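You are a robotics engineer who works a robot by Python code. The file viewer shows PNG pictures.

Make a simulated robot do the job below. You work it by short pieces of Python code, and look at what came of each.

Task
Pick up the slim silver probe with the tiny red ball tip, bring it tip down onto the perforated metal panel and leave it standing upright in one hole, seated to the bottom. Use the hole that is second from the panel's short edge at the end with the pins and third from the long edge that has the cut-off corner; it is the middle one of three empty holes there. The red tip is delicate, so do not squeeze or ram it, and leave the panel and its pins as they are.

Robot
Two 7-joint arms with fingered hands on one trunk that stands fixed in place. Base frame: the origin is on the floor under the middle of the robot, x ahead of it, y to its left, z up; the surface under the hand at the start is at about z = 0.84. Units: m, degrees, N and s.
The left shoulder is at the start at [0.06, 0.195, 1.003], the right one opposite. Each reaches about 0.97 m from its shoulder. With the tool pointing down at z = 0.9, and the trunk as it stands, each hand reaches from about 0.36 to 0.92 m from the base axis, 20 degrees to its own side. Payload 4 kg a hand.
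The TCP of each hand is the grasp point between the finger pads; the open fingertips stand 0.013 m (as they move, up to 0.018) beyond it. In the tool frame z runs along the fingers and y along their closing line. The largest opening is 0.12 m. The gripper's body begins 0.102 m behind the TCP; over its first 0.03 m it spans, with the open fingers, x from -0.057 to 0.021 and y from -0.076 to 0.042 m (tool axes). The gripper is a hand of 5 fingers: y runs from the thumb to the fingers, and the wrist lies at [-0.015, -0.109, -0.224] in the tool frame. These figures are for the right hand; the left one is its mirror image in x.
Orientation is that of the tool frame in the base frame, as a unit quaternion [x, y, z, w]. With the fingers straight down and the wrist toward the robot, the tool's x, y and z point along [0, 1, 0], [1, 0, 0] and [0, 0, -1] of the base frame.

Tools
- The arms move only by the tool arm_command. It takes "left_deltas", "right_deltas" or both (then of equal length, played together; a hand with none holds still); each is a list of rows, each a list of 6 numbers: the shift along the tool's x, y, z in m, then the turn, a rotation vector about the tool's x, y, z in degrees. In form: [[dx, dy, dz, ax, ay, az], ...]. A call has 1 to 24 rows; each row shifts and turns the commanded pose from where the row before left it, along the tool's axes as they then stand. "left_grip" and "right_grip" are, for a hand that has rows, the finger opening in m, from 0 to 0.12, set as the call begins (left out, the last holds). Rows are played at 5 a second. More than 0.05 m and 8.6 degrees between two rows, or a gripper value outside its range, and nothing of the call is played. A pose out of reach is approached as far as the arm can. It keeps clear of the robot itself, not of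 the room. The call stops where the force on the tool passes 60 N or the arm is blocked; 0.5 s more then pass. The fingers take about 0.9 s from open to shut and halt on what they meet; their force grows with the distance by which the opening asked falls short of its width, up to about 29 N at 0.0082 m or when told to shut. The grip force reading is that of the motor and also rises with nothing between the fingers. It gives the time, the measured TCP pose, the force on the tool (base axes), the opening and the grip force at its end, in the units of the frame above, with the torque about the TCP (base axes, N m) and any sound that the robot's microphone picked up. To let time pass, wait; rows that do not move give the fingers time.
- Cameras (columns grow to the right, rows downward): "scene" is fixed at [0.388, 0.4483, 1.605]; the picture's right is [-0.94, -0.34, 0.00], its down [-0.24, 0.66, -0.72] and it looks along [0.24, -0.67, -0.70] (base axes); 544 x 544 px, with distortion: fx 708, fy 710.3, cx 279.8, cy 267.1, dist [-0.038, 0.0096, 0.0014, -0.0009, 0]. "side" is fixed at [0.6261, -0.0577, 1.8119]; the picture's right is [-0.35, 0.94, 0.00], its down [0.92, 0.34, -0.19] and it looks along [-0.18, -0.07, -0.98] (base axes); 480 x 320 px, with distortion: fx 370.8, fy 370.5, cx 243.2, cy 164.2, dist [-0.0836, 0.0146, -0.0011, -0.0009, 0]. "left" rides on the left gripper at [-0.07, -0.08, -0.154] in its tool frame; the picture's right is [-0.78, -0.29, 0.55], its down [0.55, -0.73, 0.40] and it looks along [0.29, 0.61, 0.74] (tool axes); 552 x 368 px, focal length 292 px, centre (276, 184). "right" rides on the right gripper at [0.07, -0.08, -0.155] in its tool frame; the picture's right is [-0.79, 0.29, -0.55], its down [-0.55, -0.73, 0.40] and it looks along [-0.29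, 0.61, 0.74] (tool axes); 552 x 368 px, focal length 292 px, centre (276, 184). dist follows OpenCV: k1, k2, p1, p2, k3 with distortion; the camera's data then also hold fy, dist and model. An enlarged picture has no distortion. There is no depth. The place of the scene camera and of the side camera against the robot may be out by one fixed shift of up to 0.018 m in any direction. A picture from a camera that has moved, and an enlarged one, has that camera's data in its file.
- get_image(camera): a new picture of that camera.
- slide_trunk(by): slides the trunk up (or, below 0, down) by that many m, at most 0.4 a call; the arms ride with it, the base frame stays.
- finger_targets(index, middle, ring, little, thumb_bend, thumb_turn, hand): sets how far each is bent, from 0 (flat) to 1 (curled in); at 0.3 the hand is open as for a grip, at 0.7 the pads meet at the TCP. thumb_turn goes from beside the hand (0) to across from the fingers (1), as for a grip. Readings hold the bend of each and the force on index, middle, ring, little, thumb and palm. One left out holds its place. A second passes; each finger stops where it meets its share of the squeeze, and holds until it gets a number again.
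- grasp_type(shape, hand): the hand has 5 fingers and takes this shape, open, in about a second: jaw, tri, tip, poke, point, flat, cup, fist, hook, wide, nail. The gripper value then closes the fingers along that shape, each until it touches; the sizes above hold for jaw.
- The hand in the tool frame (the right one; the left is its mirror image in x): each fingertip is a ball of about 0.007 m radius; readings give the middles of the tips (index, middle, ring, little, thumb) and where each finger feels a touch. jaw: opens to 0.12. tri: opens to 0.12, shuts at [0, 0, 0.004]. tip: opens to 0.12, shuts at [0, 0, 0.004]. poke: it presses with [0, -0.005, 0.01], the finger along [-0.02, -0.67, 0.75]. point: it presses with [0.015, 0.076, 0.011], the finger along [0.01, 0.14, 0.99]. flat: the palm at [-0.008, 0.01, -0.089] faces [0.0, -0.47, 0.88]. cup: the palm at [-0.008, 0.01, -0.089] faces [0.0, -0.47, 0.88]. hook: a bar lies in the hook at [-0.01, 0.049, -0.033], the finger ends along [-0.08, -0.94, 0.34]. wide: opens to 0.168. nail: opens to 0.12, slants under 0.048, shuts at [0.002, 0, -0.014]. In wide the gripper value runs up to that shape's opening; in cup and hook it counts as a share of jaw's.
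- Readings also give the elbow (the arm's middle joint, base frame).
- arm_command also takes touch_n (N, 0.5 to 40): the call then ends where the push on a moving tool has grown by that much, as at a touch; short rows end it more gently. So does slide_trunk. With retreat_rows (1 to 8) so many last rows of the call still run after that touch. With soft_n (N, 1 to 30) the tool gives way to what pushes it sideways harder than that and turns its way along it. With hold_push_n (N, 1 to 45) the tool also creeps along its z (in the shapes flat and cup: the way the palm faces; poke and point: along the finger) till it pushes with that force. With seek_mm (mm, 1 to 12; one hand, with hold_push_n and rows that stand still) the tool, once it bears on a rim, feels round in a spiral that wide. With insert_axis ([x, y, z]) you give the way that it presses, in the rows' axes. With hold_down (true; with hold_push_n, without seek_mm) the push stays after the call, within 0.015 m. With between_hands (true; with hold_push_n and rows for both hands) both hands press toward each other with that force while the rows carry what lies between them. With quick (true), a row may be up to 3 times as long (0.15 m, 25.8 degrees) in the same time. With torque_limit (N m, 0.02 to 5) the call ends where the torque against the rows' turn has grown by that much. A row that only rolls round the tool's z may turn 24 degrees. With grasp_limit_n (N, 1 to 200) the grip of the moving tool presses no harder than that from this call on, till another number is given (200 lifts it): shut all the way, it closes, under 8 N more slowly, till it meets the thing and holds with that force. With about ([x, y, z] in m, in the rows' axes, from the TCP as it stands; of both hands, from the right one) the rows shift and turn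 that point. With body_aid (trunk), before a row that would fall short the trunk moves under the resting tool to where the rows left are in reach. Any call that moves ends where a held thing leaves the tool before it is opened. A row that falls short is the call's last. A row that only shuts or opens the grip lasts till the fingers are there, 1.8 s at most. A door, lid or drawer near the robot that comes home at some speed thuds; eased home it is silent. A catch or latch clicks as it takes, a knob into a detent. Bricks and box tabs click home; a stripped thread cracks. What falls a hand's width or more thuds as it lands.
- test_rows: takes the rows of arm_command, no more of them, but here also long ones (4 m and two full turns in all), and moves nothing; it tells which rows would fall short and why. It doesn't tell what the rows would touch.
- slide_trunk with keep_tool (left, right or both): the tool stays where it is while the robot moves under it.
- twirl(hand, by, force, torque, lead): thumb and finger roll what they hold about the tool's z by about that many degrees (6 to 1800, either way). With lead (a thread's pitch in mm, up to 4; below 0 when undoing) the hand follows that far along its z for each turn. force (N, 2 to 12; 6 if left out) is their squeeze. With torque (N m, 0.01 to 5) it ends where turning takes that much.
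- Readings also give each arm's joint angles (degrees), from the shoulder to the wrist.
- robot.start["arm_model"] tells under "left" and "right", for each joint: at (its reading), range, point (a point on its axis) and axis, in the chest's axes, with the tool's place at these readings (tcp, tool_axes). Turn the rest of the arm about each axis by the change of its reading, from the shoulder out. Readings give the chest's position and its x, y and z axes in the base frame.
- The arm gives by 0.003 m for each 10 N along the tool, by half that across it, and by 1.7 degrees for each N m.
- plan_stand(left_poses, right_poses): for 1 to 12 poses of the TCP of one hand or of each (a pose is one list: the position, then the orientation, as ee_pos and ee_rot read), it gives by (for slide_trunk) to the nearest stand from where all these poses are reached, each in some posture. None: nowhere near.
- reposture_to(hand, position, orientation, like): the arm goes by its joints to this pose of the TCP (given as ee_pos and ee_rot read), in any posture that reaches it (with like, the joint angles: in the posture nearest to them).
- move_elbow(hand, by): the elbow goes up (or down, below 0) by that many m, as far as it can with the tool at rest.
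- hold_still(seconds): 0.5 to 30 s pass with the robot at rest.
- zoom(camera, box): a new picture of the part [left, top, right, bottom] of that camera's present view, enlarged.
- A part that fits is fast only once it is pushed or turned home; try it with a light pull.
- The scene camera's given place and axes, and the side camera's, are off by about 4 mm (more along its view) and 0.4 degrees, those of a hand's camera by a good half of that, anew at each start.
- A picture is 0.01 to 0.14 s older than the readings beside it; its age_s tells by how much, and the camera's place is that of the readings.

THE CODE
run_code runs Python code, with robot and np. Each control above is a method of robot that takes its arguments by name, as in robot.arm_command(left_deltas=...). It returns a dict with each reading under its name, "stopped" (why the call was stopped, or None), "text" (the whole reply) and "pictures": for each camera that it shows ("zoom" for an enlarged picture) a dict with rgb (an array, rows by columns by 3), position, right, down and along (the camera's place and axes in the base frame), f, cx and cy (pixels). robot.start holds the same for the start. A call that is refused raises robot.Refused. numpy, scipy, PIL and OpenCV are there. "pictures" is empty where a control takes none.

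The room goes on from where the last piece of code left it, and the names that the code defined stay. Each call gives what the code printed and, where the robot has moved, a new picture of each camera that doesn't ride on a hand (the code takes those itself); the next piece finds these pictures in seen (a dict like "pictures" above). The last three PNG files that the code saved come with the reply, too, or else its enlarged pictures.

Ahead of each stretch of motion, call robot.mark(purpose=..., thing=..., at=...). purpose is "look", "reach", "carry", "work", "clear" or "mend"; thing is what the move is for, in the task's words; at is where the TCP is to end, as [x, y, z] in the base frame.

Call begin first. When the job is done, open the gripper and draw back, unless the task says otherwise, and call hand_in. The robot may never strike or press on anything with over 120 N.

Request:
begin()

```text
The code runs in /workdir/runs/start0.
time: 0.0
left_ee_pos: [0.5893, 0.1554, 1.0846]
left_ee_rot: [0.707, 0.707, -0.001, 0.0]
left_contact_force: [-0.3, 0.3, -0.3]
left_wrist_torque: [-0.01, -0.01, 0.03]
left_finger_gap: 0.1198
left_grip_force: 0.0
left_shape: jaw
left_bend: [0.3, 0.3, 0.3, 0.3, 0.3, 0.97]
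left_finger forces: [0.0, 0.0, 0.1, 0.0, 0.0, 0.0]
left_fingertips: [[-0.0055, 0.0673, 0.0046], [0.0115, 0.0666, 0.0052], [0.0278, 0.0685, 0.0005], [0.0433, 0.0688, -0.0179], [-0.0001, -0.0672, 0.0028]]
left_joint angles: [-20.4, 6.6, 2.7, 107.0, -44.2, 44.9, 42.5]
left_elbow: [0.1324, 0.2877, 1.3399]
right_ee_pos: [0.5336, -0.3344, 1.0787]
right_ee_rot: [0.707, 0.707, -0.001, -0.001]
right_contact_force: [-0.4, 1.0, 0.1]
right_wrist_torque: [-0.01, 0.01, 0.03]
right_finger_gap: 0.1198
right_grip_force: 0.0
right_shape: jaw
right_bend: [0.3, 0.3, 0.3, 0.3, 0.3, 0.97]
right_finger forces: [0.1, 0.0, 0.0, 0.0, 0.0, 0.0]
right_fingertips: [[0.0063, 0.0669, 0.0052], [-0.0109, 0.067, 0.0051], [-0.0284, 0.0683, -0.0001], [-0.0426, 0.0688, -0.0179], [-0.0002, -0.0669, 0.0015]]
right_joint angles: [3.6, -5.8, 5.6, 109.3, -25.8, 41.2, 9.6]
right_elbow: [0.0641, -0.311, 1.337]
trunk travel left (down, up): [-0.425, 0.165]
chest position: [0.0011, 0.0001, 1.0038]
chest axes: [[1.0, -0.0002, -0.0013], [0.0002, 1.0, 0.0003], [0.0013, -0.0003, 1.0]]
at 0 s; pictures: scene, side
```

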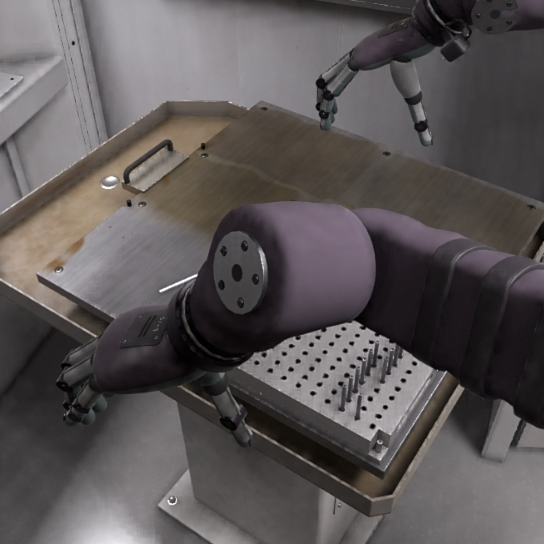

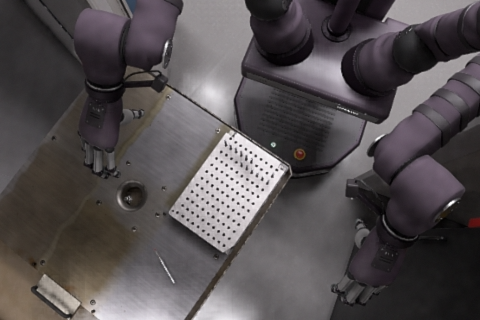

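```python
import numpy as np, cv2
from PIL import Image
print(robot.start.keys())
for k,v in robot.start['pictures'].items():
    print(k,{a:b for a,b in v.items() if a!='rgb'})
Z={}
def zoom(cam,box,name):
    r=robot.zoom(camera=cam,box=box)
    p=r['pictures']['zoom']
    Z[name]=p
    Image.fromarray(p['rgb']).save(name+'.png')
    print(name,p['rgb'].shape,{a:b for a,b in p.items() if a!='rgb'})
    return p
zoom('side',[160,120,300,260],'s_panel')
zoom('side',[130,235,200,305],'s_probe')
zoom('scene',[280,300,460,480],'c_panel')
print(robot.start['arm_model'])
```

```text
dict_keys(['stopped', 'text', 'time', 'left_ee_pos', 'left_ee_rot', 'left_contact_force', 'left_wrist_torque', 'left_finger_gap', 'left_grip_force', 'left_shape', 'left_bend', 'left_finger forces', 'left_fingertips', 'left_joint angles', 'left_elbow', 'right_ee_pos', 'right_ee_rot', 'right_contact_force', 'right_wrist_torque', 'right_finger_gap', 'right_grip_force', 'right_shape', 'right_bend', 'right_finger forces', 'right_fingertips', 'right_joint angles', 'right_elbow', 'trunk travel left (down, up)', 'chest position', 'chest axes', 'pictures', 'arm_model'])
scene {'position': array([0.388 , 0.4483, 1.605 ]), 'right': array([-0.9415, -0.3371,  0.    ]), 'down': array([-0.2351,  0.6566, -0.7167]), 'along': array([ 0.2416, -0.6747, -0.6974]), 'f': 708.0, 'cx': 279.8, 'cy': 267.1, 'fy': 710.3, 'dist': array([-0.038 ,  0.0096,  0.0014, -0.0009,  0.    ]), 'model': 'radial', 'age_s': 0.043}
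right {'position': array([ 0.4534, -0.2665,  1.2347]), 'right': array([ 0.2915, -0.7852,  0.5464]), 'down': array([-0.7344, -0.5497, -0.3982]), 'along': array([ 0.613 , -0.2852, -0.7369]), 'f': 292.2, 'cx': 276.0, 'cy': 184.0, 'age_s': 0.037}
left {'position': array([0.5095, 0.085 , 1.2389]), 'right': array([-0.2916, -0.7847, -0.547 ]), 'down': array([-0.7341,  0.5502, -0.398 ]), 'along': array([ 0.6132,  0.2854, -0.7365]), 'f': 292.2, 'cx': 276.0, 'cy': 184.0, 'age_s': 0.035}
side {'position': array([ 0.6261, -0.0577,  1.8119]), 'right': array([-0.3494,  0.937 ,  0.    ]), 'down': array([ 0.9204,  0.3432, -0.1873]), 'along': array([-0.1755, -0.0654, -0.9823]), 'f': 370.8, 'cx': 243.2, 'cy': 164.2, 'fy': 370.5, 'dist': array([-0.0836,  0.0146, -0.0011, -0.0009,  0.    ]), 'model': 'radial', 'age_s': 0.049}
s_panel (320, 480, 3) {'position': array([ 0.6261, -0.0577,  1.8119]), 'right': array([-0.3494,  0.937 ,  0.    ]), 'down': array([ 0.9204,  0.3432, -0.1873]), 'along': array([-0.1755, -0.0654, -0.9823]), 'f': 839.6, 'cx': 270.1, 'cy': 100.5, 'age_s': 0.049}
s_probe (320, 480, 3) {'position': array([ 0.6261, -0.0577,  1.8119]), 'right': array([-0.3494,  0.937 ,  0.    ]), 'down': array([ 0.9204,  0.3432, -0.1873]), 'along': array([-0.1755, -0.0654, -0.9823]), 'f': 1632.1, 'cx': 589.5, 'cy': -313.6, 'age_s': 0.049}
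c_panel (544, 544, 3) {'position': array([0.388 , 0.4483, 1.605 ]), 'right': array([-0.9415, -0.3371,  0.    ]), 'down': array([-0.2351,  0.6566, -0.7167]), 'along': array([ 0.2416, -0.6747, -0.6974]), 'f': 2127.0, 'cx': -0.6, 'cy': -97.5, 'age_s': 0.043}
{'left': {'at': [-20.45, 6.63, 2.7, 106.99, -44.17, 44.88, 42.5], 'range': [[-129.0, 129.0], [-84.0, 118.0], [-147.0, 147.0], [2.0, 147.0], [-164.0, 164.0], [-115.0, 115.0], [-172.0, 172.0]], 'point': [[0.0589, 0.1379, -0.1558], [0.0587, 0.195, 0.0003], [0.07, 0.227, 0.1004], [0.1307, 0.2864, 0.3349], [0.24, 0.2388, 0.3409], [0.4775, 0.1718, 0.307], [0.5197, 0.1718, 0.2512]], 'axis': [[-0.0012, 0.3432, 0.9393], [0.3498, 0.8801, -0.3211], [-0.1069, -0.303, -0.947], [0.3932, 0.8619, -0.3202], [-0.8421, 0.4774, 0.2509], [0.5393, 0.7374, 0.4068], [-0.6032, 0.0011, 0.7976]], 'slides': [False, False, False, False, False, False, False], 'tcp': [0.5865, 0.1566, 0.0835], 'tool_axes': [[0.0006, 1.0, -0.001], [1.0, -0.0006, 0.0018], [0.0018, -0.001, -1.0]]}, 'right': {'at': [3.56, -5.77, 5.56, 109.32, -25.82, 41.19, 9.59], 'range': [[-129.0, 129.0], [-84.0, 118.0], [-147.0, 147.0], [2.0, 147.0], [-164.0, 164.0], [-115.0, 115.0], [-172.0, 172.0]], 'point': [[0.0589, -0.1374, -0.1557], [0.0587, -0.1943, 0.0004], [0.0479, -0.2297, 0.0994], [0.0603, -0.3124, 0.3345], [0.1791, -0.3119, 0.3455], [0.4215, -0.3495, 0.3019], [0.4637, -0.3495, 0.246]], 'axis': [[0.0012, 0.3426, -0.9395], [0.0617, 0.9377, 0.342], [-0.1016, -0.335, 0.9367], [-0.0347, 0.9422, 0.3332], [0.9719, 0.1096, -0.2086], [-0.1328, 0.986, -0.1006], [0.6031, -0.0002, -0.7977]], 'slides': [False, False, False, False, False, False, False], 'tcp': [0.5304, -0.3346, 0.0783], 'tool_axes': [[0.0001, 1.0, -0.0002], [1.0, -0.0001, 0.0016], [0.0016, -0.0002, -1.0]]}}
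at 0 s; pictures: s_panel.png, s_probe.png, c_panel.png
```

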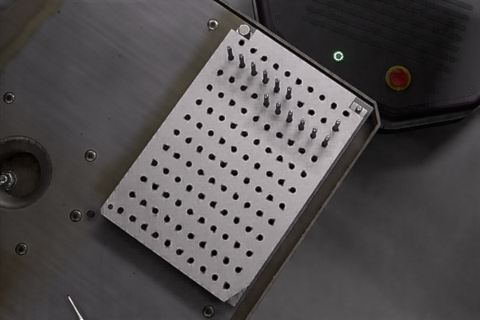

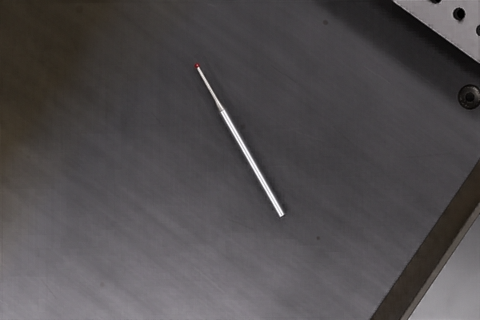

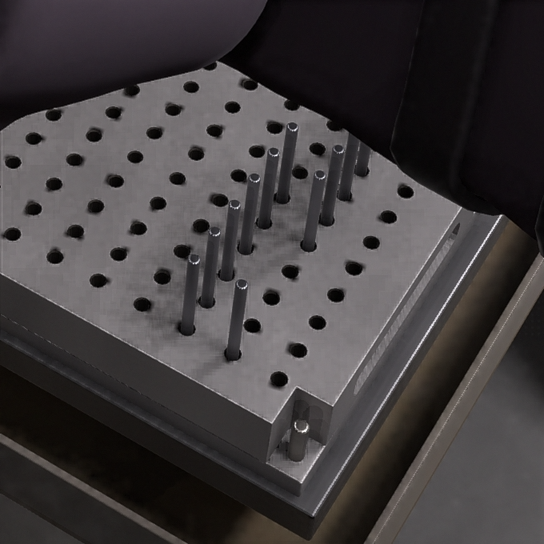

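```python
def up(p,name,s=2):
    im=Image.fromarray(p['rgb']); im=im.resize((im.width*s,im.height*s),Image.LANCZOS); im.save(name+'.png')
p=zoom('side',[210,125,300,185],'s_pins'); up(p,'s_pins')
p=zoom('side',[165,200,255,260],'s_far'); up(p,'s_far')
p=zoom('scene',[320,330,430,440],'c_pins'); up(p,'c_pins')
```

```text
s_pins (320, 480, 3) {'position': array([ 0.6261, -0.0577,  1.8119]), 'right': array([-0.3494,  0.937 ,  0.    ]), 'down': array([ 0.9204,  0.3432, -0.1873]), 'along': array([-0.1755, -0.0654, -0.9823]), 'f': 1970.8, 'cx': 176.7, 'cy': 208.8, 'age_s': 0.049}
s_far (320, 480, 3) {'position': array([ 0.6261, -0.0577,  1.8119]), 'right': array([-0.3494,  0.937 ,  0.    ]), 'down': array([ 0.9204,  0.3432, -0.1873]), 'along': array([-0.1755, -0.0654, -0.9823]), 'f': 1945.5, 'cx': 415.8, 'cy': -188.1, 'age_s': 0.049}
c_pins (544, 544, 3) {'position': array([0.388 , 0.4483, 1.605 ]), 'right': array([-0.9415, -0.3371,  0.    ]), 'down': array([-0.2351,  0.6566, -0.7167]), 'along': array([ 0.2416, -0.6747, -0.6974]), 'f': 3481.4, 'cx': -197.7, 'cy': -307.1, 'age_s': 0.043}
at 0 s; pictures: s_pins.png, s_far.png, c_pins.png
```

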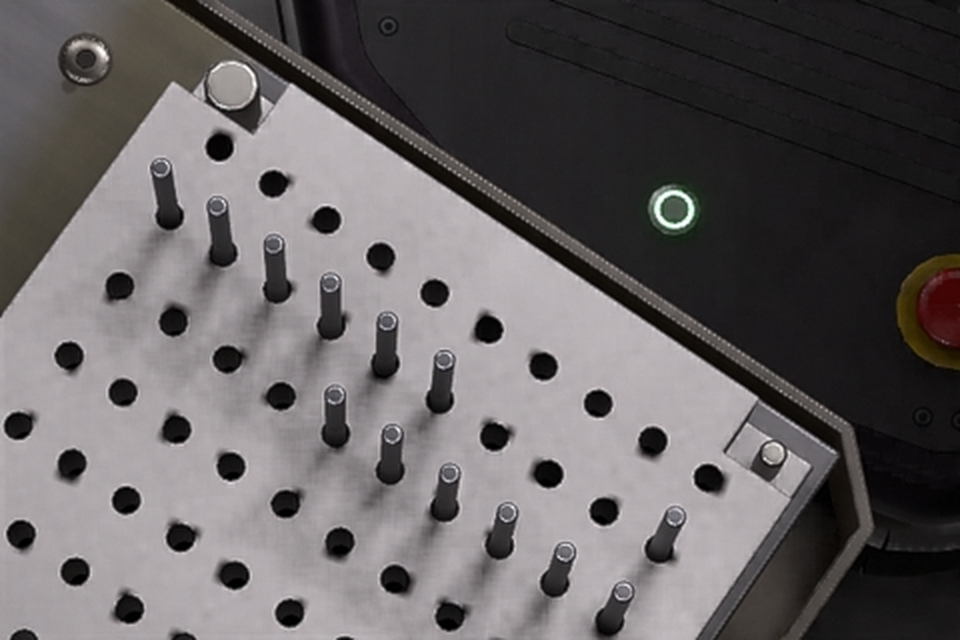

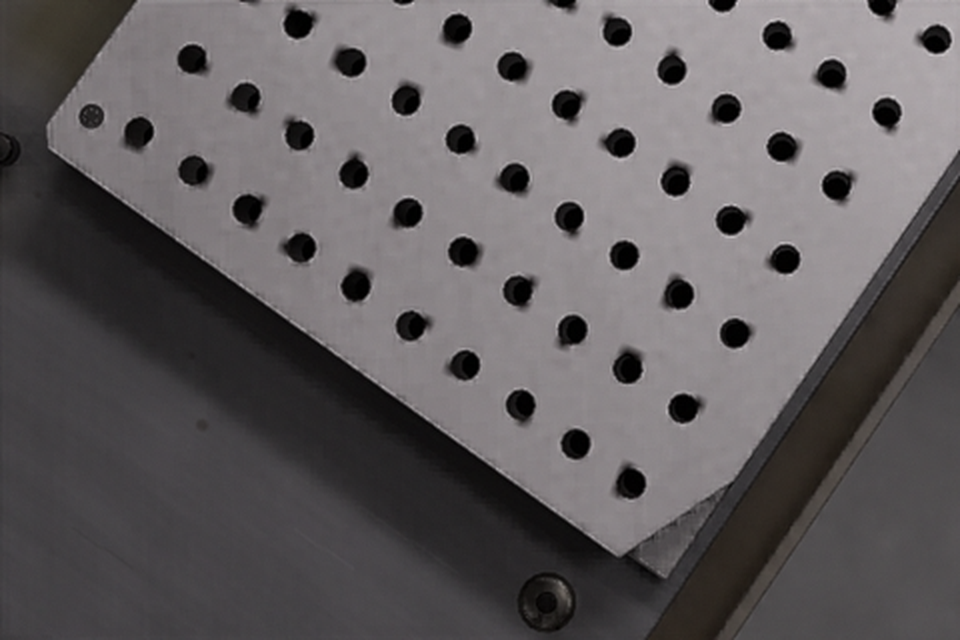

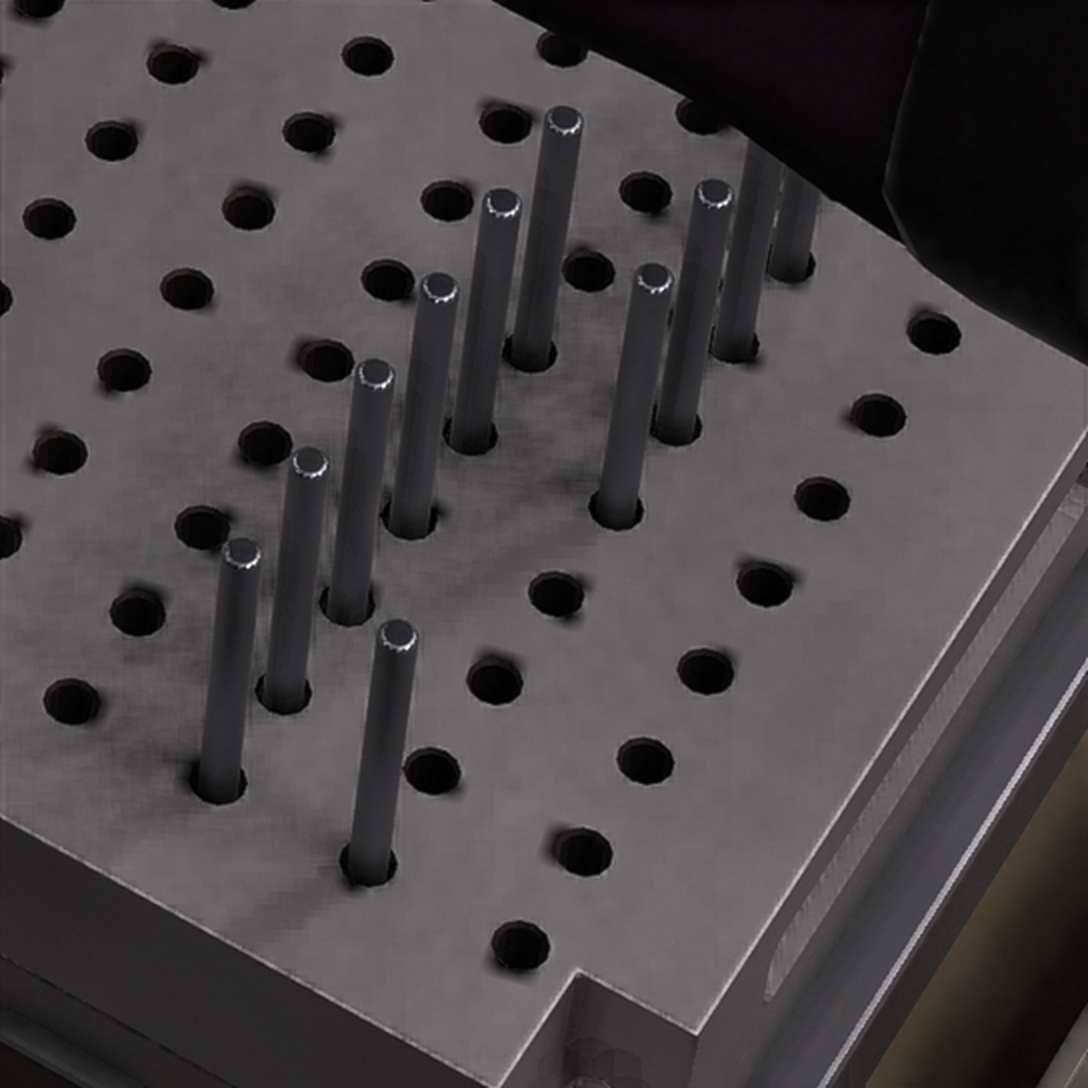

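```python
for c in ['left','right']:
    p=robot.get_image(camera=c)['pictures'][c]; Z[c+'0']=p; up(p,c+'0')
p=zoom('scene',[140,250,230,340],'c_probe'); up(p,'c_probe',1)
```

```text
c_probe (544, 544, 3) {'position': array([0.388 , 0.4483, 1.605 ]), 'right': array([-0.9415, -0.3371,  0.    ]), 'down': array([-0.2351,  0.6566, -0.7167]), 'along': array([ 0.2416, -0.6747, -0.6974]), 'f': 4269.7, 'cx': 844.1, 'cy': 104.2, 'age_s': 0.043}
at 0 s; pictures: left0.png, right0.png, c_probe.png
```

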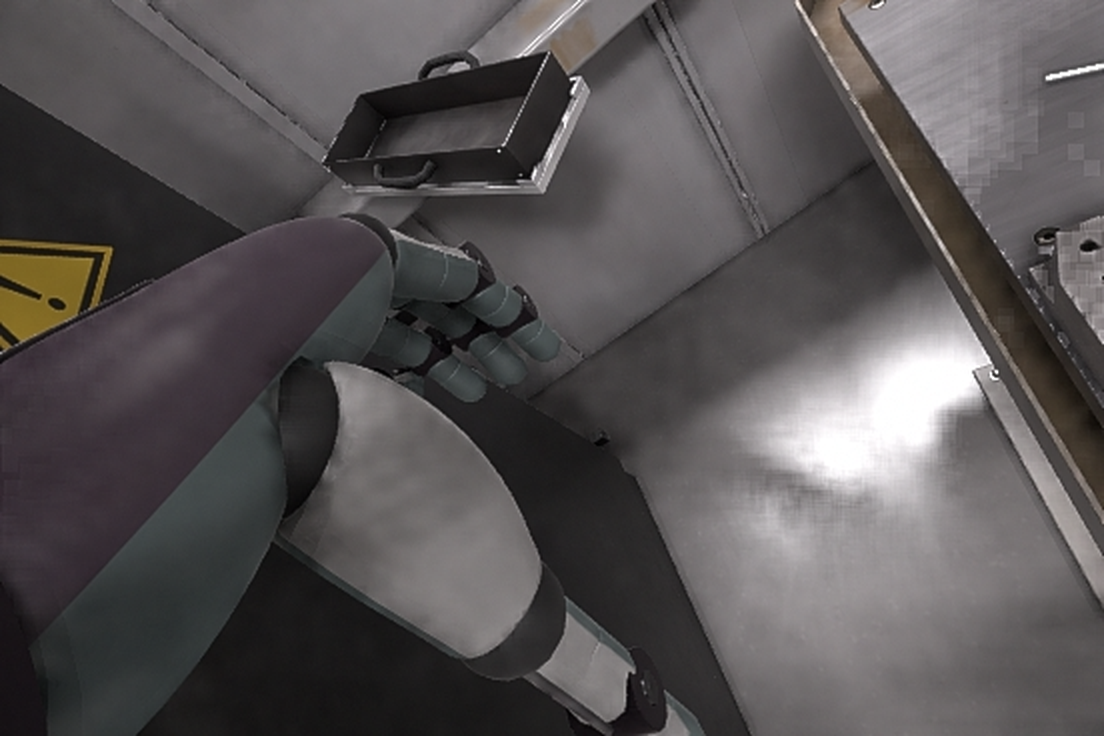

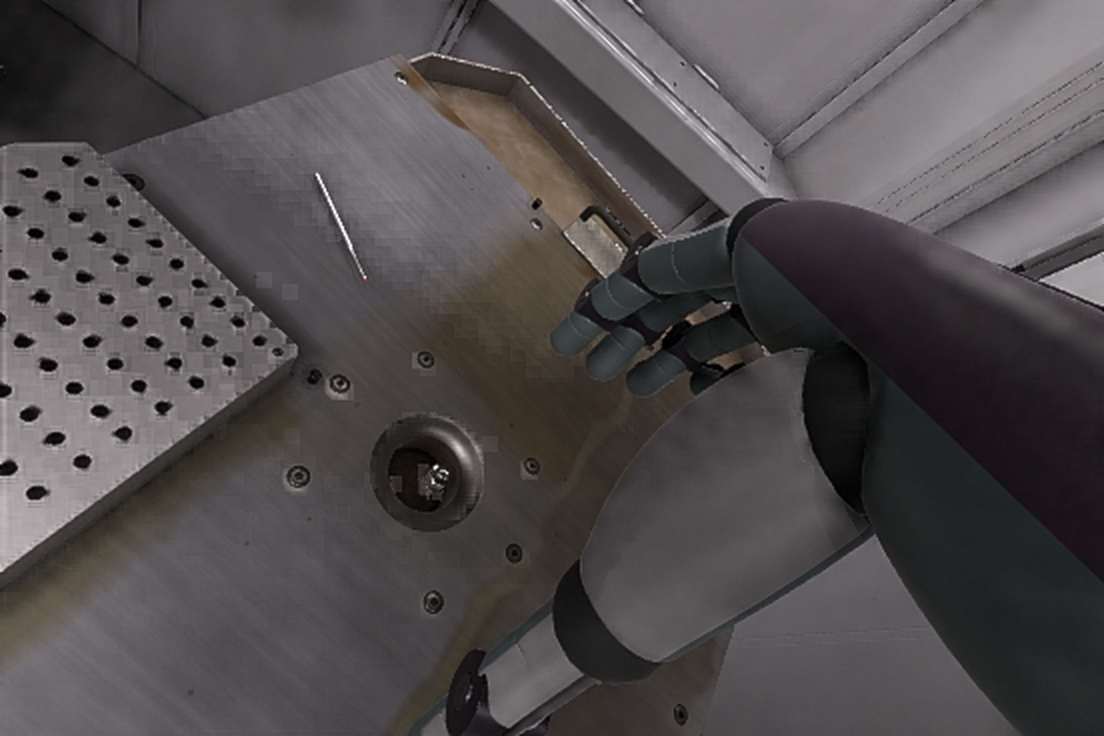

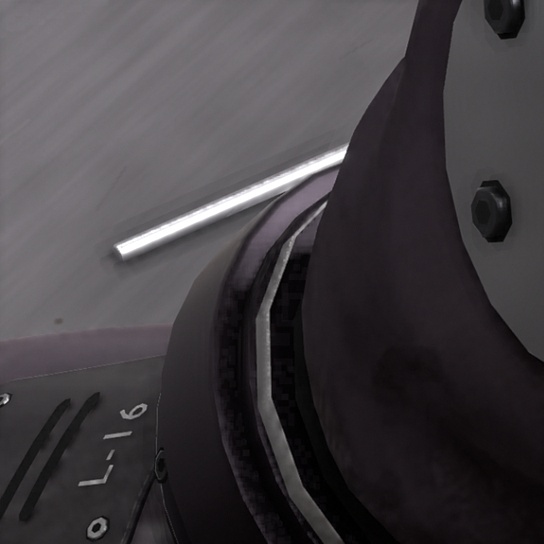

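```python
p=zoom('right',[125,80,218,142],'r_probe'); up(p,'r_probe')
p=zoom('right',[0,60,180,260],'r_panel'); up(p,'r_panel')
p=zoom('side',[135,247,195,287],'s_probe2'); up(p,'s_probe2')
```

```text
r_probe (368, 552, 3) {'position': array([ 0.4534, -0.2665,  1.2347]), 'right': array([ 0.2915, -0.7852,  0.5464]), 'down': array([-0.7344, -0.5497, -0.3982]), 'along': array([ 0.613 , -0.2852, -0.7369]), 'f': 1734.6, 'cx': 896.3, 'cy': 617.3, 'age_s': 0.037}
r_panel (368, 552, 3) {'position': array([ 0.4534, -0.2665,  1.2347]), 'right': array([ 0.2915, -0.7852,  0.5464]), 'down': array([-0.7344, -0.5497, -0.3982]), 'along': array([ 0.613 , -0.2852, -0.7369]), 'f': 537.7, 'cx': 507.8, 'cy': 228.2, 'age_s': 0.037}
s_probe2 (320, 480, 3) {'position': array([ 0.6261, -0.0577,  1.8119]), 'right': array([-0.3494,  0.937 ,  0.    ]), 'down': array([ 0.9204,  0.3432, -0.1873]), 'along': array([-0.1755, -0.0654, -0.9823]), 'f': 2849.4, 'cx': 848.5, 'cy': -640.7, 'age_s': 0.049}
at 0 s; pictures: r_probe.png, r_panel.png, s_probe2.png
```

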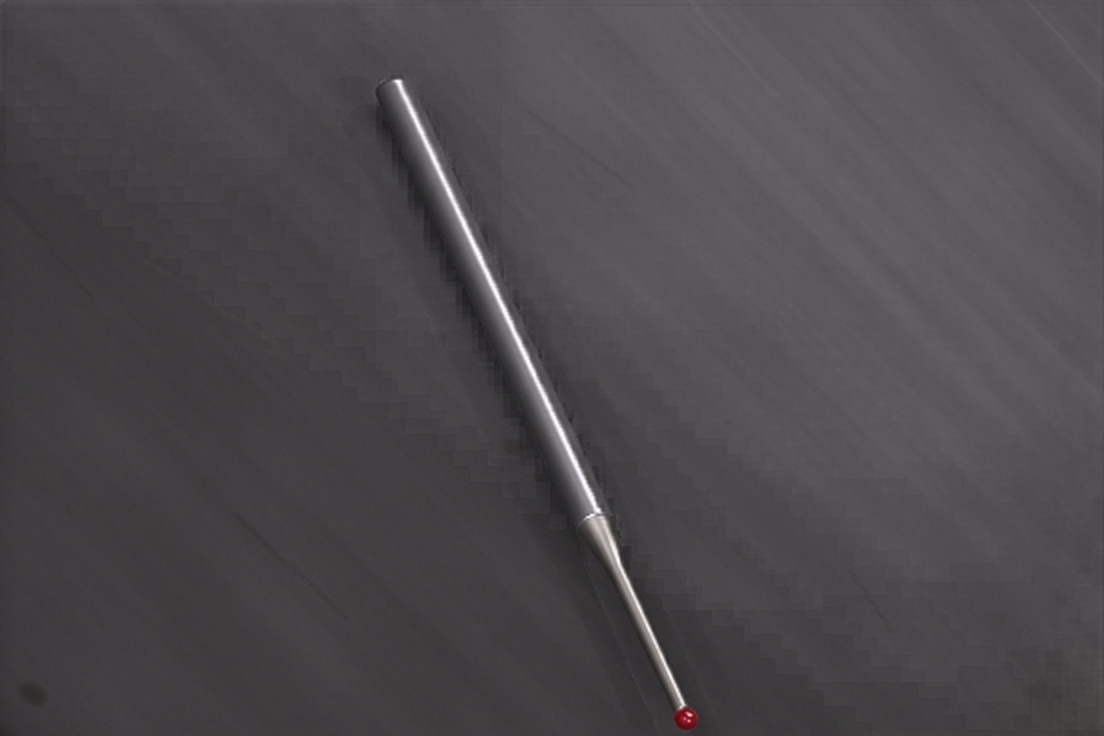

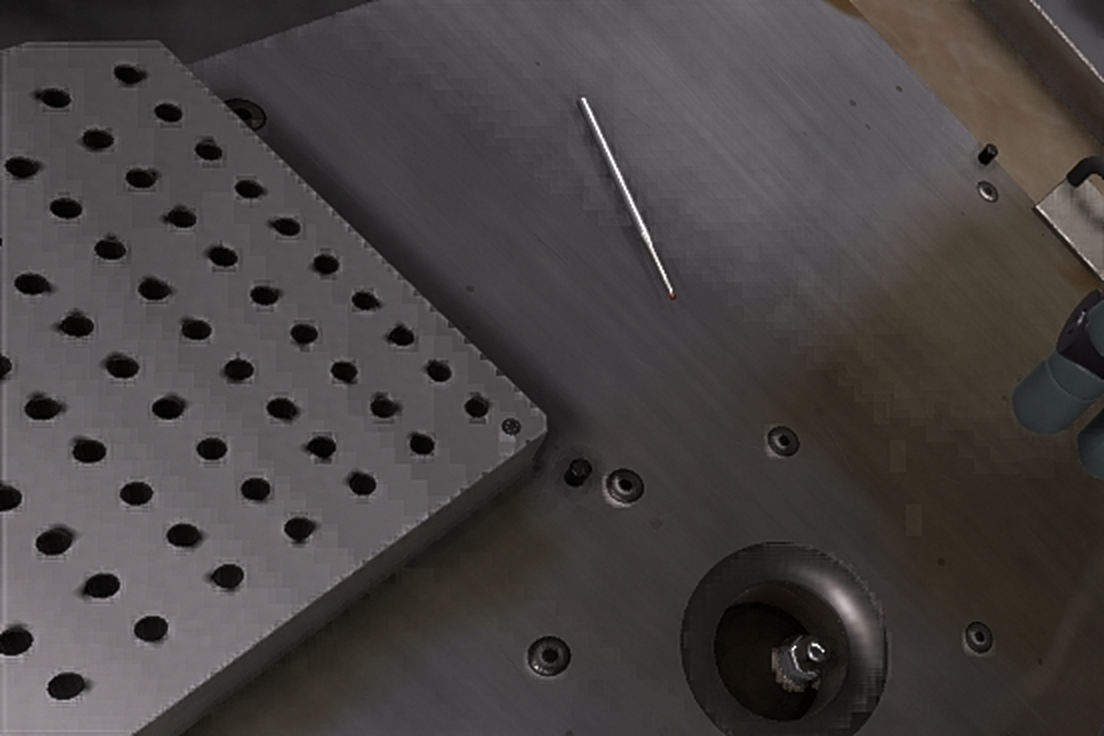

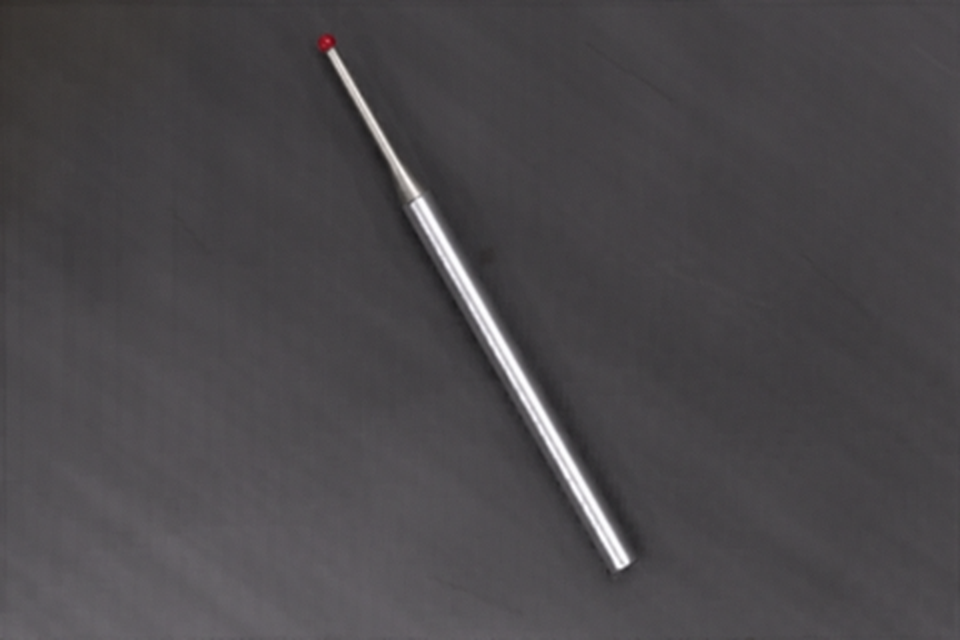

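```python
from scipy.spatial.transform import Rotation as Rot
from scipy.optimize import least_squares
np.set_printoptions(precision=4,suppress=True)
def ray(p,u,v,s=1):
    u=(u+0.5)/s; v=(v+0.5)/s
    x=(u-p['cx'])/p['f']; y=(v-p['cy'])/p.get('fy',p['f'])
    d=p['right']*x+p['down']*y+p['along']
    return np.array(p['position'],float),d/np.linalg.norm(d)
def proj(p,X,s=1):
    d=np.asarray(X)-p['position']
    M=np.stack([p['right'],p['down'],p['along']],1)
    c=np.linalg.solve(M,d.T).T
    return np.stack([(c[...,0]/c[...,2]*p['f']+p['cx'])*s-0.5,(c[...,1]/c[...,2]*p.get('fy',p['f'])+p['cy'])*s-0.5],-1)
def tri(rays):
    A=np.zeros((3,3));b=np.zeros(3)
    for o,d in rays:
        M=np.eye(3)-np.outer(d,d);A+=M;b+=M@o
    X=np.linalg.solve(A,b)
    return X,[round(float(np.linalg.norm(np.cross(X-o,d))),4) for o,d in rays]
def onz(r,z):
    o,d=r; return o+d*(z-o[2])/d[2]
tip_r=ray(Z['r_probe'],686,718,2); tip_s=ray(Z['s_probe2'],326,42,2)
sh_r=ray(Z['r_probe'],594,520,2); sh_s=ray(Z['s_probe2'],414,200,2)
end_r=ray(Z['r_probe'],390,88,2); end_s=ray(Z['s_probe2'],623,565,2); end_c=ray(Z['c_probe'],117,252); end_l=ray(Z['left0'],1046,78,2)
print(tri([tip_r,tip_s]),tri([sh_r,sh_s]),tri([end_r,end_s]),tri([end_s,end_c]),tri([end_r,end_l]),sep='\n')
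for z in (0.84,0.843,0.85):
    print(z,onz(tip_r,z),onz(sh_r,z),onz(end_r,z),onz(end_l,z),'side',onz(tip_s,z),onz(end_s,z),'scene',onz(end_c,z))
# holes
print('target',tri([ray(Z['s_pins'],548,473,2),ray(Z['c_pins'],495,681,2)]))
print('n1',tri([ray(Z['s_pins'],494,436,2),ray(Z['c_pins'],555,594,2)]))
print('n2',tri([ray(Z['s_pins'],604,511,2),ray(Z['c_pins'],432,771,2)]))
print('r1',tri([ray(Z['s_pins'],708,478,2),ray(Z['c_pins'],520,945,2)]))
print('pin top',tri([ray(Z['s_pins'],675,516,2),ray(Z['c_pins'],397,634,2)]))
print('pin top',tri([ray(Z['s_pins'],445,360,2),ray(Z['c_pins'],653,277,2)]))
print('pin top',tri([ray(Z['s_pins'],506,513,2),ray(Z['c_pins'],375,374,2)]))
print('far corner',tri([ray(Z['s_far'],631,483,2),ray(Z['r_panel'],129,74,2)]))
print('far corner2',tri([ray(Z['s_far'],139,132,2),ray(Z['r_panel'],477,407,2)]))
```

```text
(array([ 0.7384, -0.2501,  0.8528]), [0.0052, 0.0052])
(array([ 0.7561, -0.2264,  0.8538]), [0.0055, 0.0055])
(array([ 0.7964, -0.1727,  0.8546]), [0.0056, 0.0056])
(array([ 0.802 , -0.1786,  0.8438]), [0.0009, 0.0009])
(array([ 0.7935, -0.1674,  0.8516]), [0.0015, 0.0015])
0.84 [ 0.745  -0.2448  0.84  ] [ 0.7638 -0.2201  0.84  ] [ 0.8059 -0.1644  0.84  ] [ 0.8001 -0.1742  0.84  ] side [ 0.742  -0.2576  0.84  ] [ 0.8018 -0.1795  0.84  ] scene [ 0.8049 -0.1814  0.84  ]
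0.843 [ 0.7428 -0.2449  0.843 ] [ 0.7615 -0.2205  0.843 ] [ 0.8032 -0.1652  0.843 ] [ 0.7979 -0.1722  0.843 ] side [ 0.7417 -0.257   0.843 ] [ 0.8013 -0.1791  0.843 ] scene [ 0.8033 -0.1789  0.843 ]
0.85 [ 0.7376 -0.2453  0.85  ] [ 0.756  -0.2213  0.85  ] [ 0.797 -0.167  0.85 ] [ 0.7928 -0.1677  0.85  ] side [ 0.7408 -0.2556  0.85  ] [ 0.8    -0.1782  0.85  ] scene [ 0.7995 -0.1731  0.85  ]
target (array([ 0.4558, -0.0712,  0.8802]), [0.0003, 0.0003])
n1 (array([ 0.4519, -0.0864,  0.8806]), [0.0003, 0.0003])
n2 (array([ 0.4598, -0.0555,  0.8803]), [0.0003, 0.0003])
r1 (array([ 0.4434, -0.0348,  0.88  ]), [0.0004, 0.0004])
pin top (array([ 0.4638, -0.04  ,  0.9274]), [0.0002, 0.0002])
pin top (array([ 0.4481, -0.1016,  0.9282]), [0.0004, 0.0004])
pin top (array([ 0.4764, -0.0763,  0.9273]), [0.0003, 0.0003])
far corner (array([ 0.6637, -0.0881,  0.8936]), [0.0049, 0.0049])
far corner2 (array([ 0.6298, -0.2246,  0.8911]), [0.005, 0.005])
at 0 s; pictures: none, as the robot has not moved
```

```python
def blobs(p,thr=22,amin=30,amax=3000):
    g=cv2.cvtColor(p['rgb'],cv2.COLOR_RGB2GRAY)
    m=(g<thr).astype(np.uint8)
    n,l,st,c=cv2.connectedComponentsWithStats(m)
    return [(c[i][0],c[i][1],st[i][4],st[i][2],st[i][3]) for i in range(1,n) if amin<st[i][4]<amax and st[i][0]>0 and st[i][1]>0 and st[i][0]+st[i][2]<g.shape[1] and st[i][1]+st[i][3]<g.shape[0]]
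for n in ['s_pins','s_far','c_pins','r_panel']:
    g=cv2.cvtColor(Z[n]['rgb'],cv2.COLOR_RGB2GRAY)
    print(n,np.percentile(g,[1,5,25,50,75]))
    b=blobs(Z[n],thr={'s_pins':70,'s_far':70,'c_pins':35,'r_panel':40}[n],amax=900)
    print(len(b),np.round(np.array(b)[:8],1))
AM=robot.start['arm_model']
def fk(q,hand='left',chest=np.array([0.0011,0.0001,1.0038]),full=False):
    m=AM[hand]; R=np.eye(3); t=np.zeros(3); pts=[]
    for i in range(7):
        a=np.array(m['axis'][i]);a/=np.linalg.norm(a); pt=np.array(m['point'][i])
        pts.append(R@pt+t+chest)
        Ri=Rot.from_rotvec(a*np.radians(q[i]-m['at'][i])).as_matrix()
        t=R@(pt-Ri@pt)+t; R=R@Ri
    P=R@np.array(m['tcp'])+t+chest; T=R@np.array(m['tool_axes']).T
    return (P,T,np.array(pts)) if full else (P,T)
q0=np.array(robot.start['left_joint angles'])
print(fk(q0))
for j4 in [2,5,10,15,20,25,30,40]:
    q=q0.copy();q[3]=j4;P,T,pts=fk(q,full=True);print(j4,np.linalg.norm(pts[5]-pts[1]))
def Rm(x,z):
    x=np.array(x,float);z=np.array(z,float);z/=np.linalg.norm(z);x=x-z*(x@z);x/=np.linalg.norm(x)
    return np.stack([x,np.cross(z,x),z],1)
def pose(P,R): return [float(a) for a in list(P)+list(Rot.from_matrix(R).as_quat())]
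Rg=Rm([0.604,0.797,0],[0,0,-1])
for P in ([0.791,-0.175,0.845],[0.785,-0.183,0.845],[0.791,-0.175,0.90]):
    print(robot.plan_stand(left_poses=[pose(P,Rg)])['text'])
for h in (-50,-30,-14,0,20):
    Ri=Rm([0,0,1],[np.cos(np.radians(h)),np.sin(np.radians(h)),0])
    print(h,robot.plan_stand(left_poses=[pose([0.451,-0.06,0.95],Ri),pose([0.451,-0.06,1.0],Ri)])['text'])
```

```text
s_pins [  6.  15.  29.  92. 168.]
50 [[ 39.9  32.2 350.   28.   29. ]
 [120.7  55.5 209.   28.   25. ]
 [109.4  72.9 147.   14.   14. ]
 [ 83.3 101.4 286.   16.   30. ]
 [136.5  91.4 142.   15.   14. ]
 [110.2 120.5 290.   15.   30. ]
 [162.7 109.8 145.   15.   13. ]
 [137.7 138.5 274.   15.   31. ]]
s_far [  1.  18.  55.  79. 140.]
47 [[148.9  11.2 178.   16.   16. ]
 [228.   14.1 169.   14.   15. ]
 [308.1  15.2 162.   14.   15. ]
 [388.4  17.6 164.   14.   14. ]
 [467.5  19.1 159.   17.   14. ]
 [ 95.9  29.4 175.   15.   15. ]
 [174.6  30.4 182.   16.   14. ]
 [256.   33.1 170.   15.   15. ]]
c_pins [  3.   6.  41.  87. 100.]
48 [[183.9  28.1 346.   26.   19. ]
 [ 86.8  32.4 361.   27.   19. ]
 [253.1  61.7 376.   27.   20. ]
 [154.8  66.4 379.   26.   21. ]
 [ 56.2  70.4 374.   26.   19. ]
 [322.8  96.5 419.   26.   23. ]
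 [372.5 115.2 270.   13.   63. ]
 [223.9 100.5 379.   26.   20. ]]
r_panel [ 6. 26. 50. 66. 88.]
55 [[129.8  17.2  41.   20.   12. ]
 [ 64.   37.1 109.   16.   10. ]
 [ 26.3  48.7 121.   18.   10. ]
 [ 83.8  56.   97.   14.    9. ]
 [ 48.1  69.5 126.   16.   10. ]
 [103.7  74.9  96.   14.   10. ]
 [493.1  77.1  58.   10.   11. ]
 [ 10.5  83.4 130.   17.   11. ]]
(array([0.5876, 0.1574, 1.0873]), array([[-0.0003,  1.    ,  0.0018],
       [ 1.    ,  0.0003, -0.0005],
       [-0.0005,  0.0018, -1.    ]]))
2 0.7109657542352734
5 0.7135406431864711
10 0.7167495291155057
15 0.7186000327318842
20 0.7190885852732175
25 0.7182142446278735
30 0.7159786968742893
40 0.7074438445138892
by: None
by: None
by: None
-50 by: 0.0
-30 by: 0.0
-14 by: 0.1
0 by: -0.2
20 by: 0.0
at 0 s; pictures: scene, side
```

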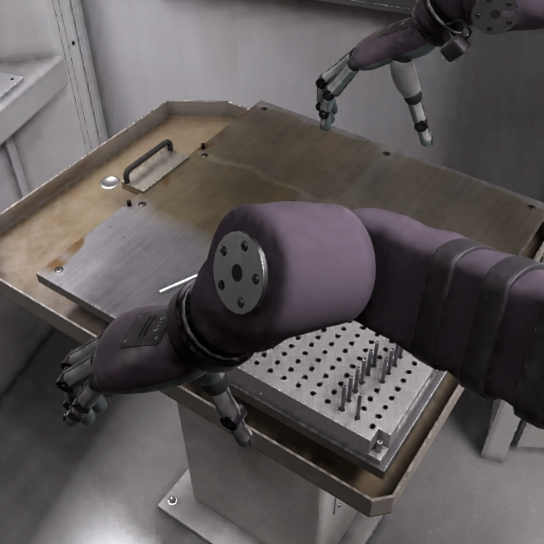

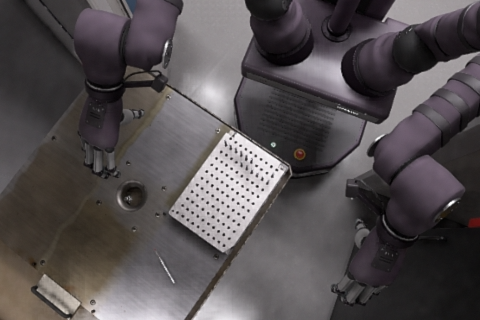

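```python
# more views of holes for the fit
_=zoom('side',[165,125,300,260],'s_all')
_=zoom('left',[490,0,552,170],'l_edge')
_=zoom('scene',[235,320,400,440],'c_mid')
up(Z['l_edge'],'l_edge');up(Z['s_all'],'s_all');up(Z['c_mid'],'c_mid')
for lean in (0,3,6,9,12,16,20):
    R=Rg@Rot.from_rotvec([np.radians(-lean),0,0]).as_matrix()
    w=np.array([0.791,-0.175,0.845])+R@np.array([0.015,-0.109,-0.224])
    print(lean,R[:,2],np.linalg.norm(w-[0.06,0.195,1.004]),robot.plan_stand(left_poses=[pose([0.791,-0.175,0.845],R)])['text'])
```

```text
s_all (320, 480, 3) {'position': array([ 0.6261, -0.0577,  1.8119]), 'right': array([-0.3494,  0.937 ,  0.    ]), 'down': array([ 0.9204,  0.3432, -0.1873]), 'along': array([-0.1755, -0.0654, -0.9823]), 'f': 871.1, 'cx': 265.3, 'cy': 92.5, 'age_s': 0.049}
l_edge (368, 552, 3) {'position': array([0.5095, 0.085 , 1.2389]), 'right': array([-0.2916, -0.7847, -0.547 ]), 'down': array([-0.7341,  0.5502, -0.398 ]), 'along': array([ 0.6132,  0.2854, -0.7365]), 'f': 632.6, 'cx': -45.5, 'cy': 398.3, 'age_s': 0.035}
c_mid (544, 544, 3) {'position': array([0.388 , 0.4483, 1.605 ]), 'right': array([-0.9415, -0.3371,  0.    ]), 'down': array([-0.2351,  0.6566, -0.7167]), 'along': array([ 0.2416, -0.6747, -0.6974]), 'f': 2327.4, 'cx': 147.3, 'cy': -98.7, 'age_s': 0.043}
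0 [ 0.  0. -1.] 0.7185166633830917 by: None
3 [ 0.0417 -0.0316 -0.9986] 0.7067665956839508 by: None
6 [ 0.0833 -0.0631 -0.9945] 0.6953377885398675 by: None
9 [ 0.1247 -0.0945 -0.9877] 0.684278434164821 by: 0.0
12 [ 0.1657 -0.1256 -0.9781] 0.6736377712448564 by: 0.0
16 [ 0.2197 -0.1665 -0.9613] 0.6601879909999917 by: 0.0
20 [ 0.2726 -0.2066 -0.9397] 0.6476908653837874 by: 0.0
at 0 s; pictures: scene, side, l_edge.png, s_all.png, c_mid.png
```

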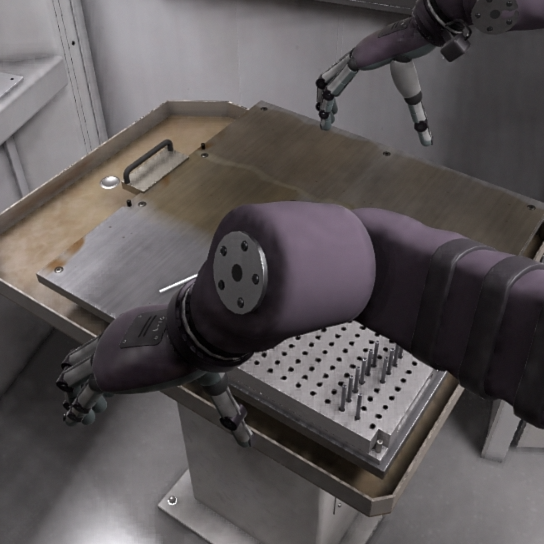

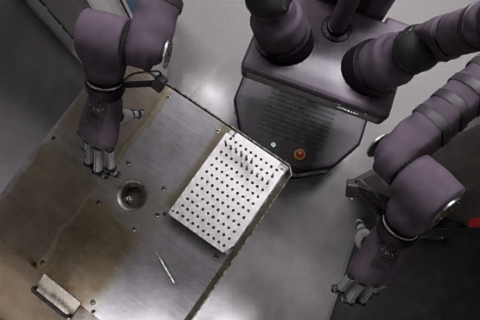

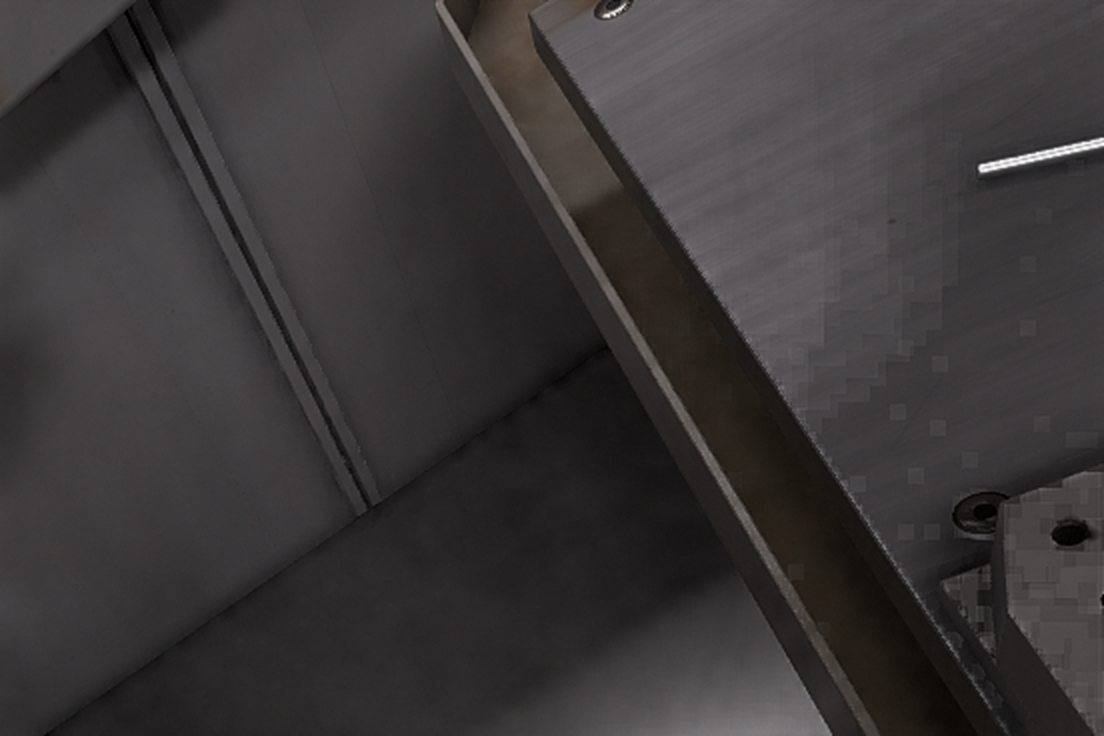

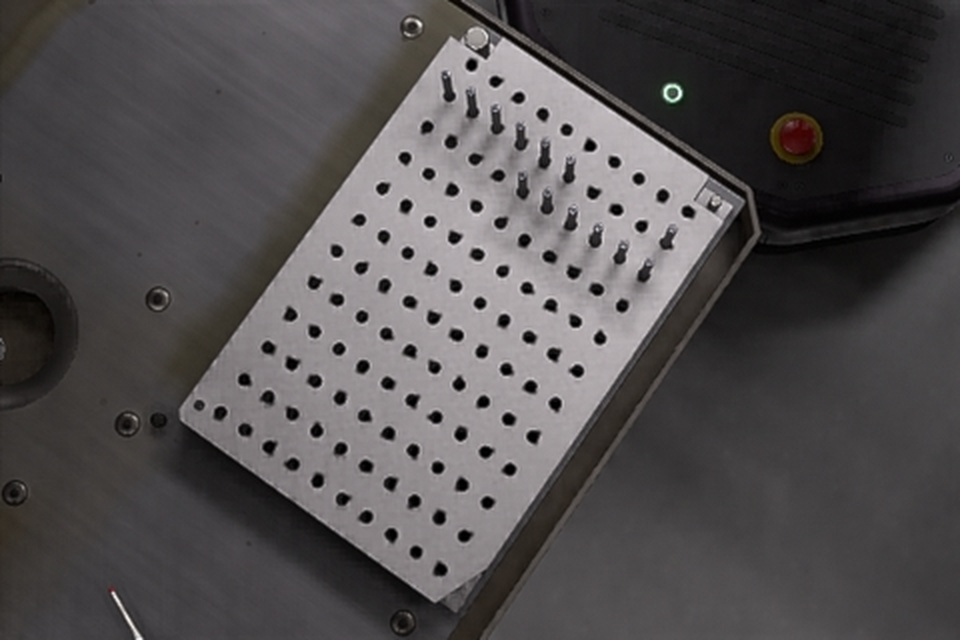

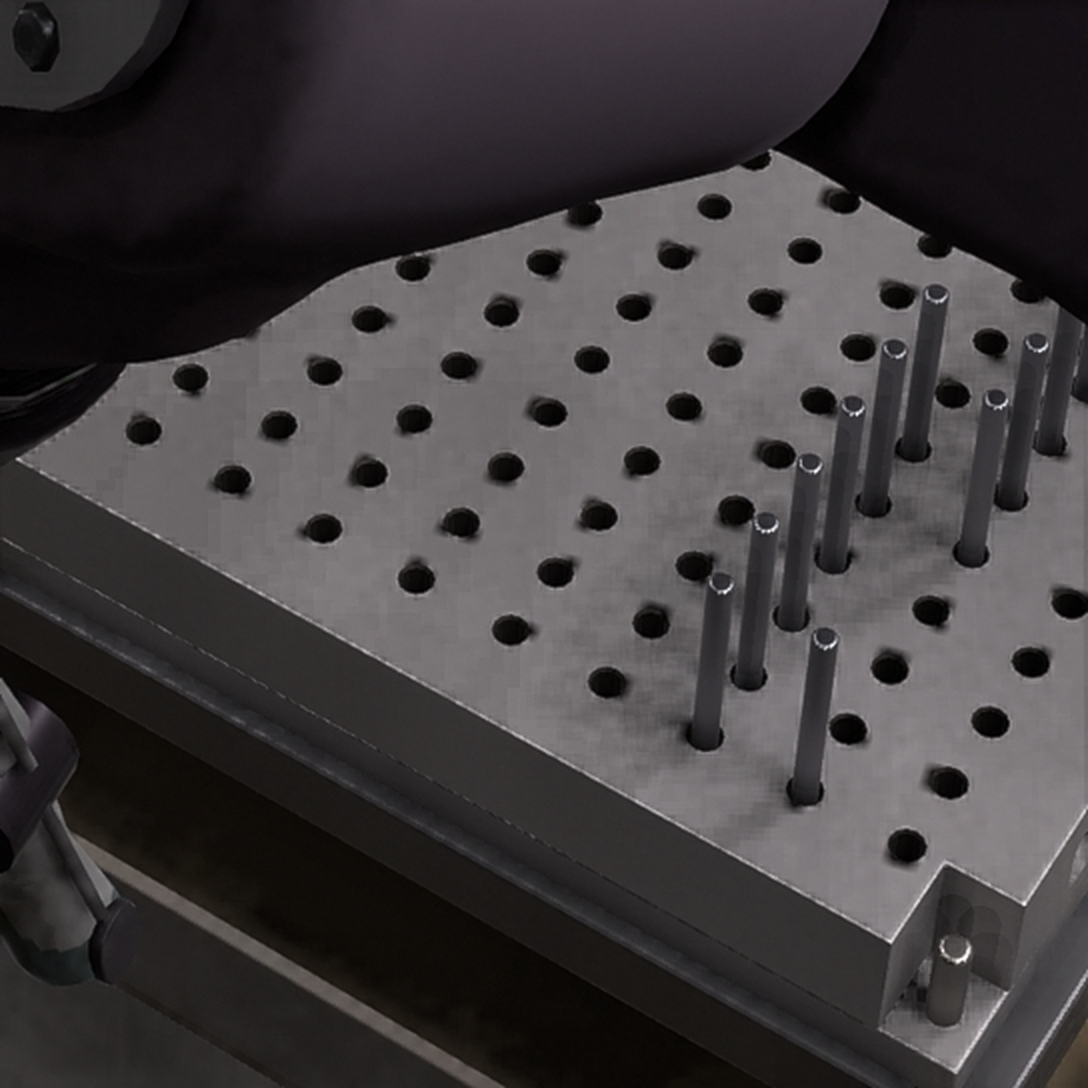

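```python
def corr(p,dp,dr):
    q=dict(p); R=Rot.from_rotvec(dr).as_matrix()
    q['position']=np.array(p['position'])+dp
    for k in ('right','down','along'): q[k]=R@p[k]
    return q
camof={'s':'side','c':'scene','r':'right','l':'left'}
def hole(g,i,j):  # row i (1..12 from pin end), col j (1..10 from the left edge)
    v=np.array([np.cos(g[3]),np.sin(g[3]),0]);u=np.array([-v[1],v[0],0])
    return g[:3]+v*(i-2)*g[4]-u*(j-3)*g[5]
g0=np.array([0.4558,-0.0712,0.8802,np.radians(-14.3),0.0215,0.016])
for n in ['s_far']:
    print(proj(Z[n],hole(g0,12,1),2),proj(Z[n],hole(g0,11,1),2),proj(Z[n],hole(g0,12,10),2))
print(onz(ray(Z['s_far'],631,483,2),0.8802),onz(ray(Z['s_far'],139,132,2),0.8802),onz(ray(Z['s_pins'],708,478,2),0.8802),onz(ray(Z['s_pins'],219,147,2),0.8802))
```

```text
[619.5919 498.4877] [672.5959 421.3448] [125.3379 144.73  ]
[ 0.6678 -0.0921  0.8802] [ 0.6326 -0.2309  0.8802] [ 0.4438 -0.0347  0.8802] [ 0.4082 -0.1737  0.8802]
at 0 s; pictures: none, as the robot has not moved
```

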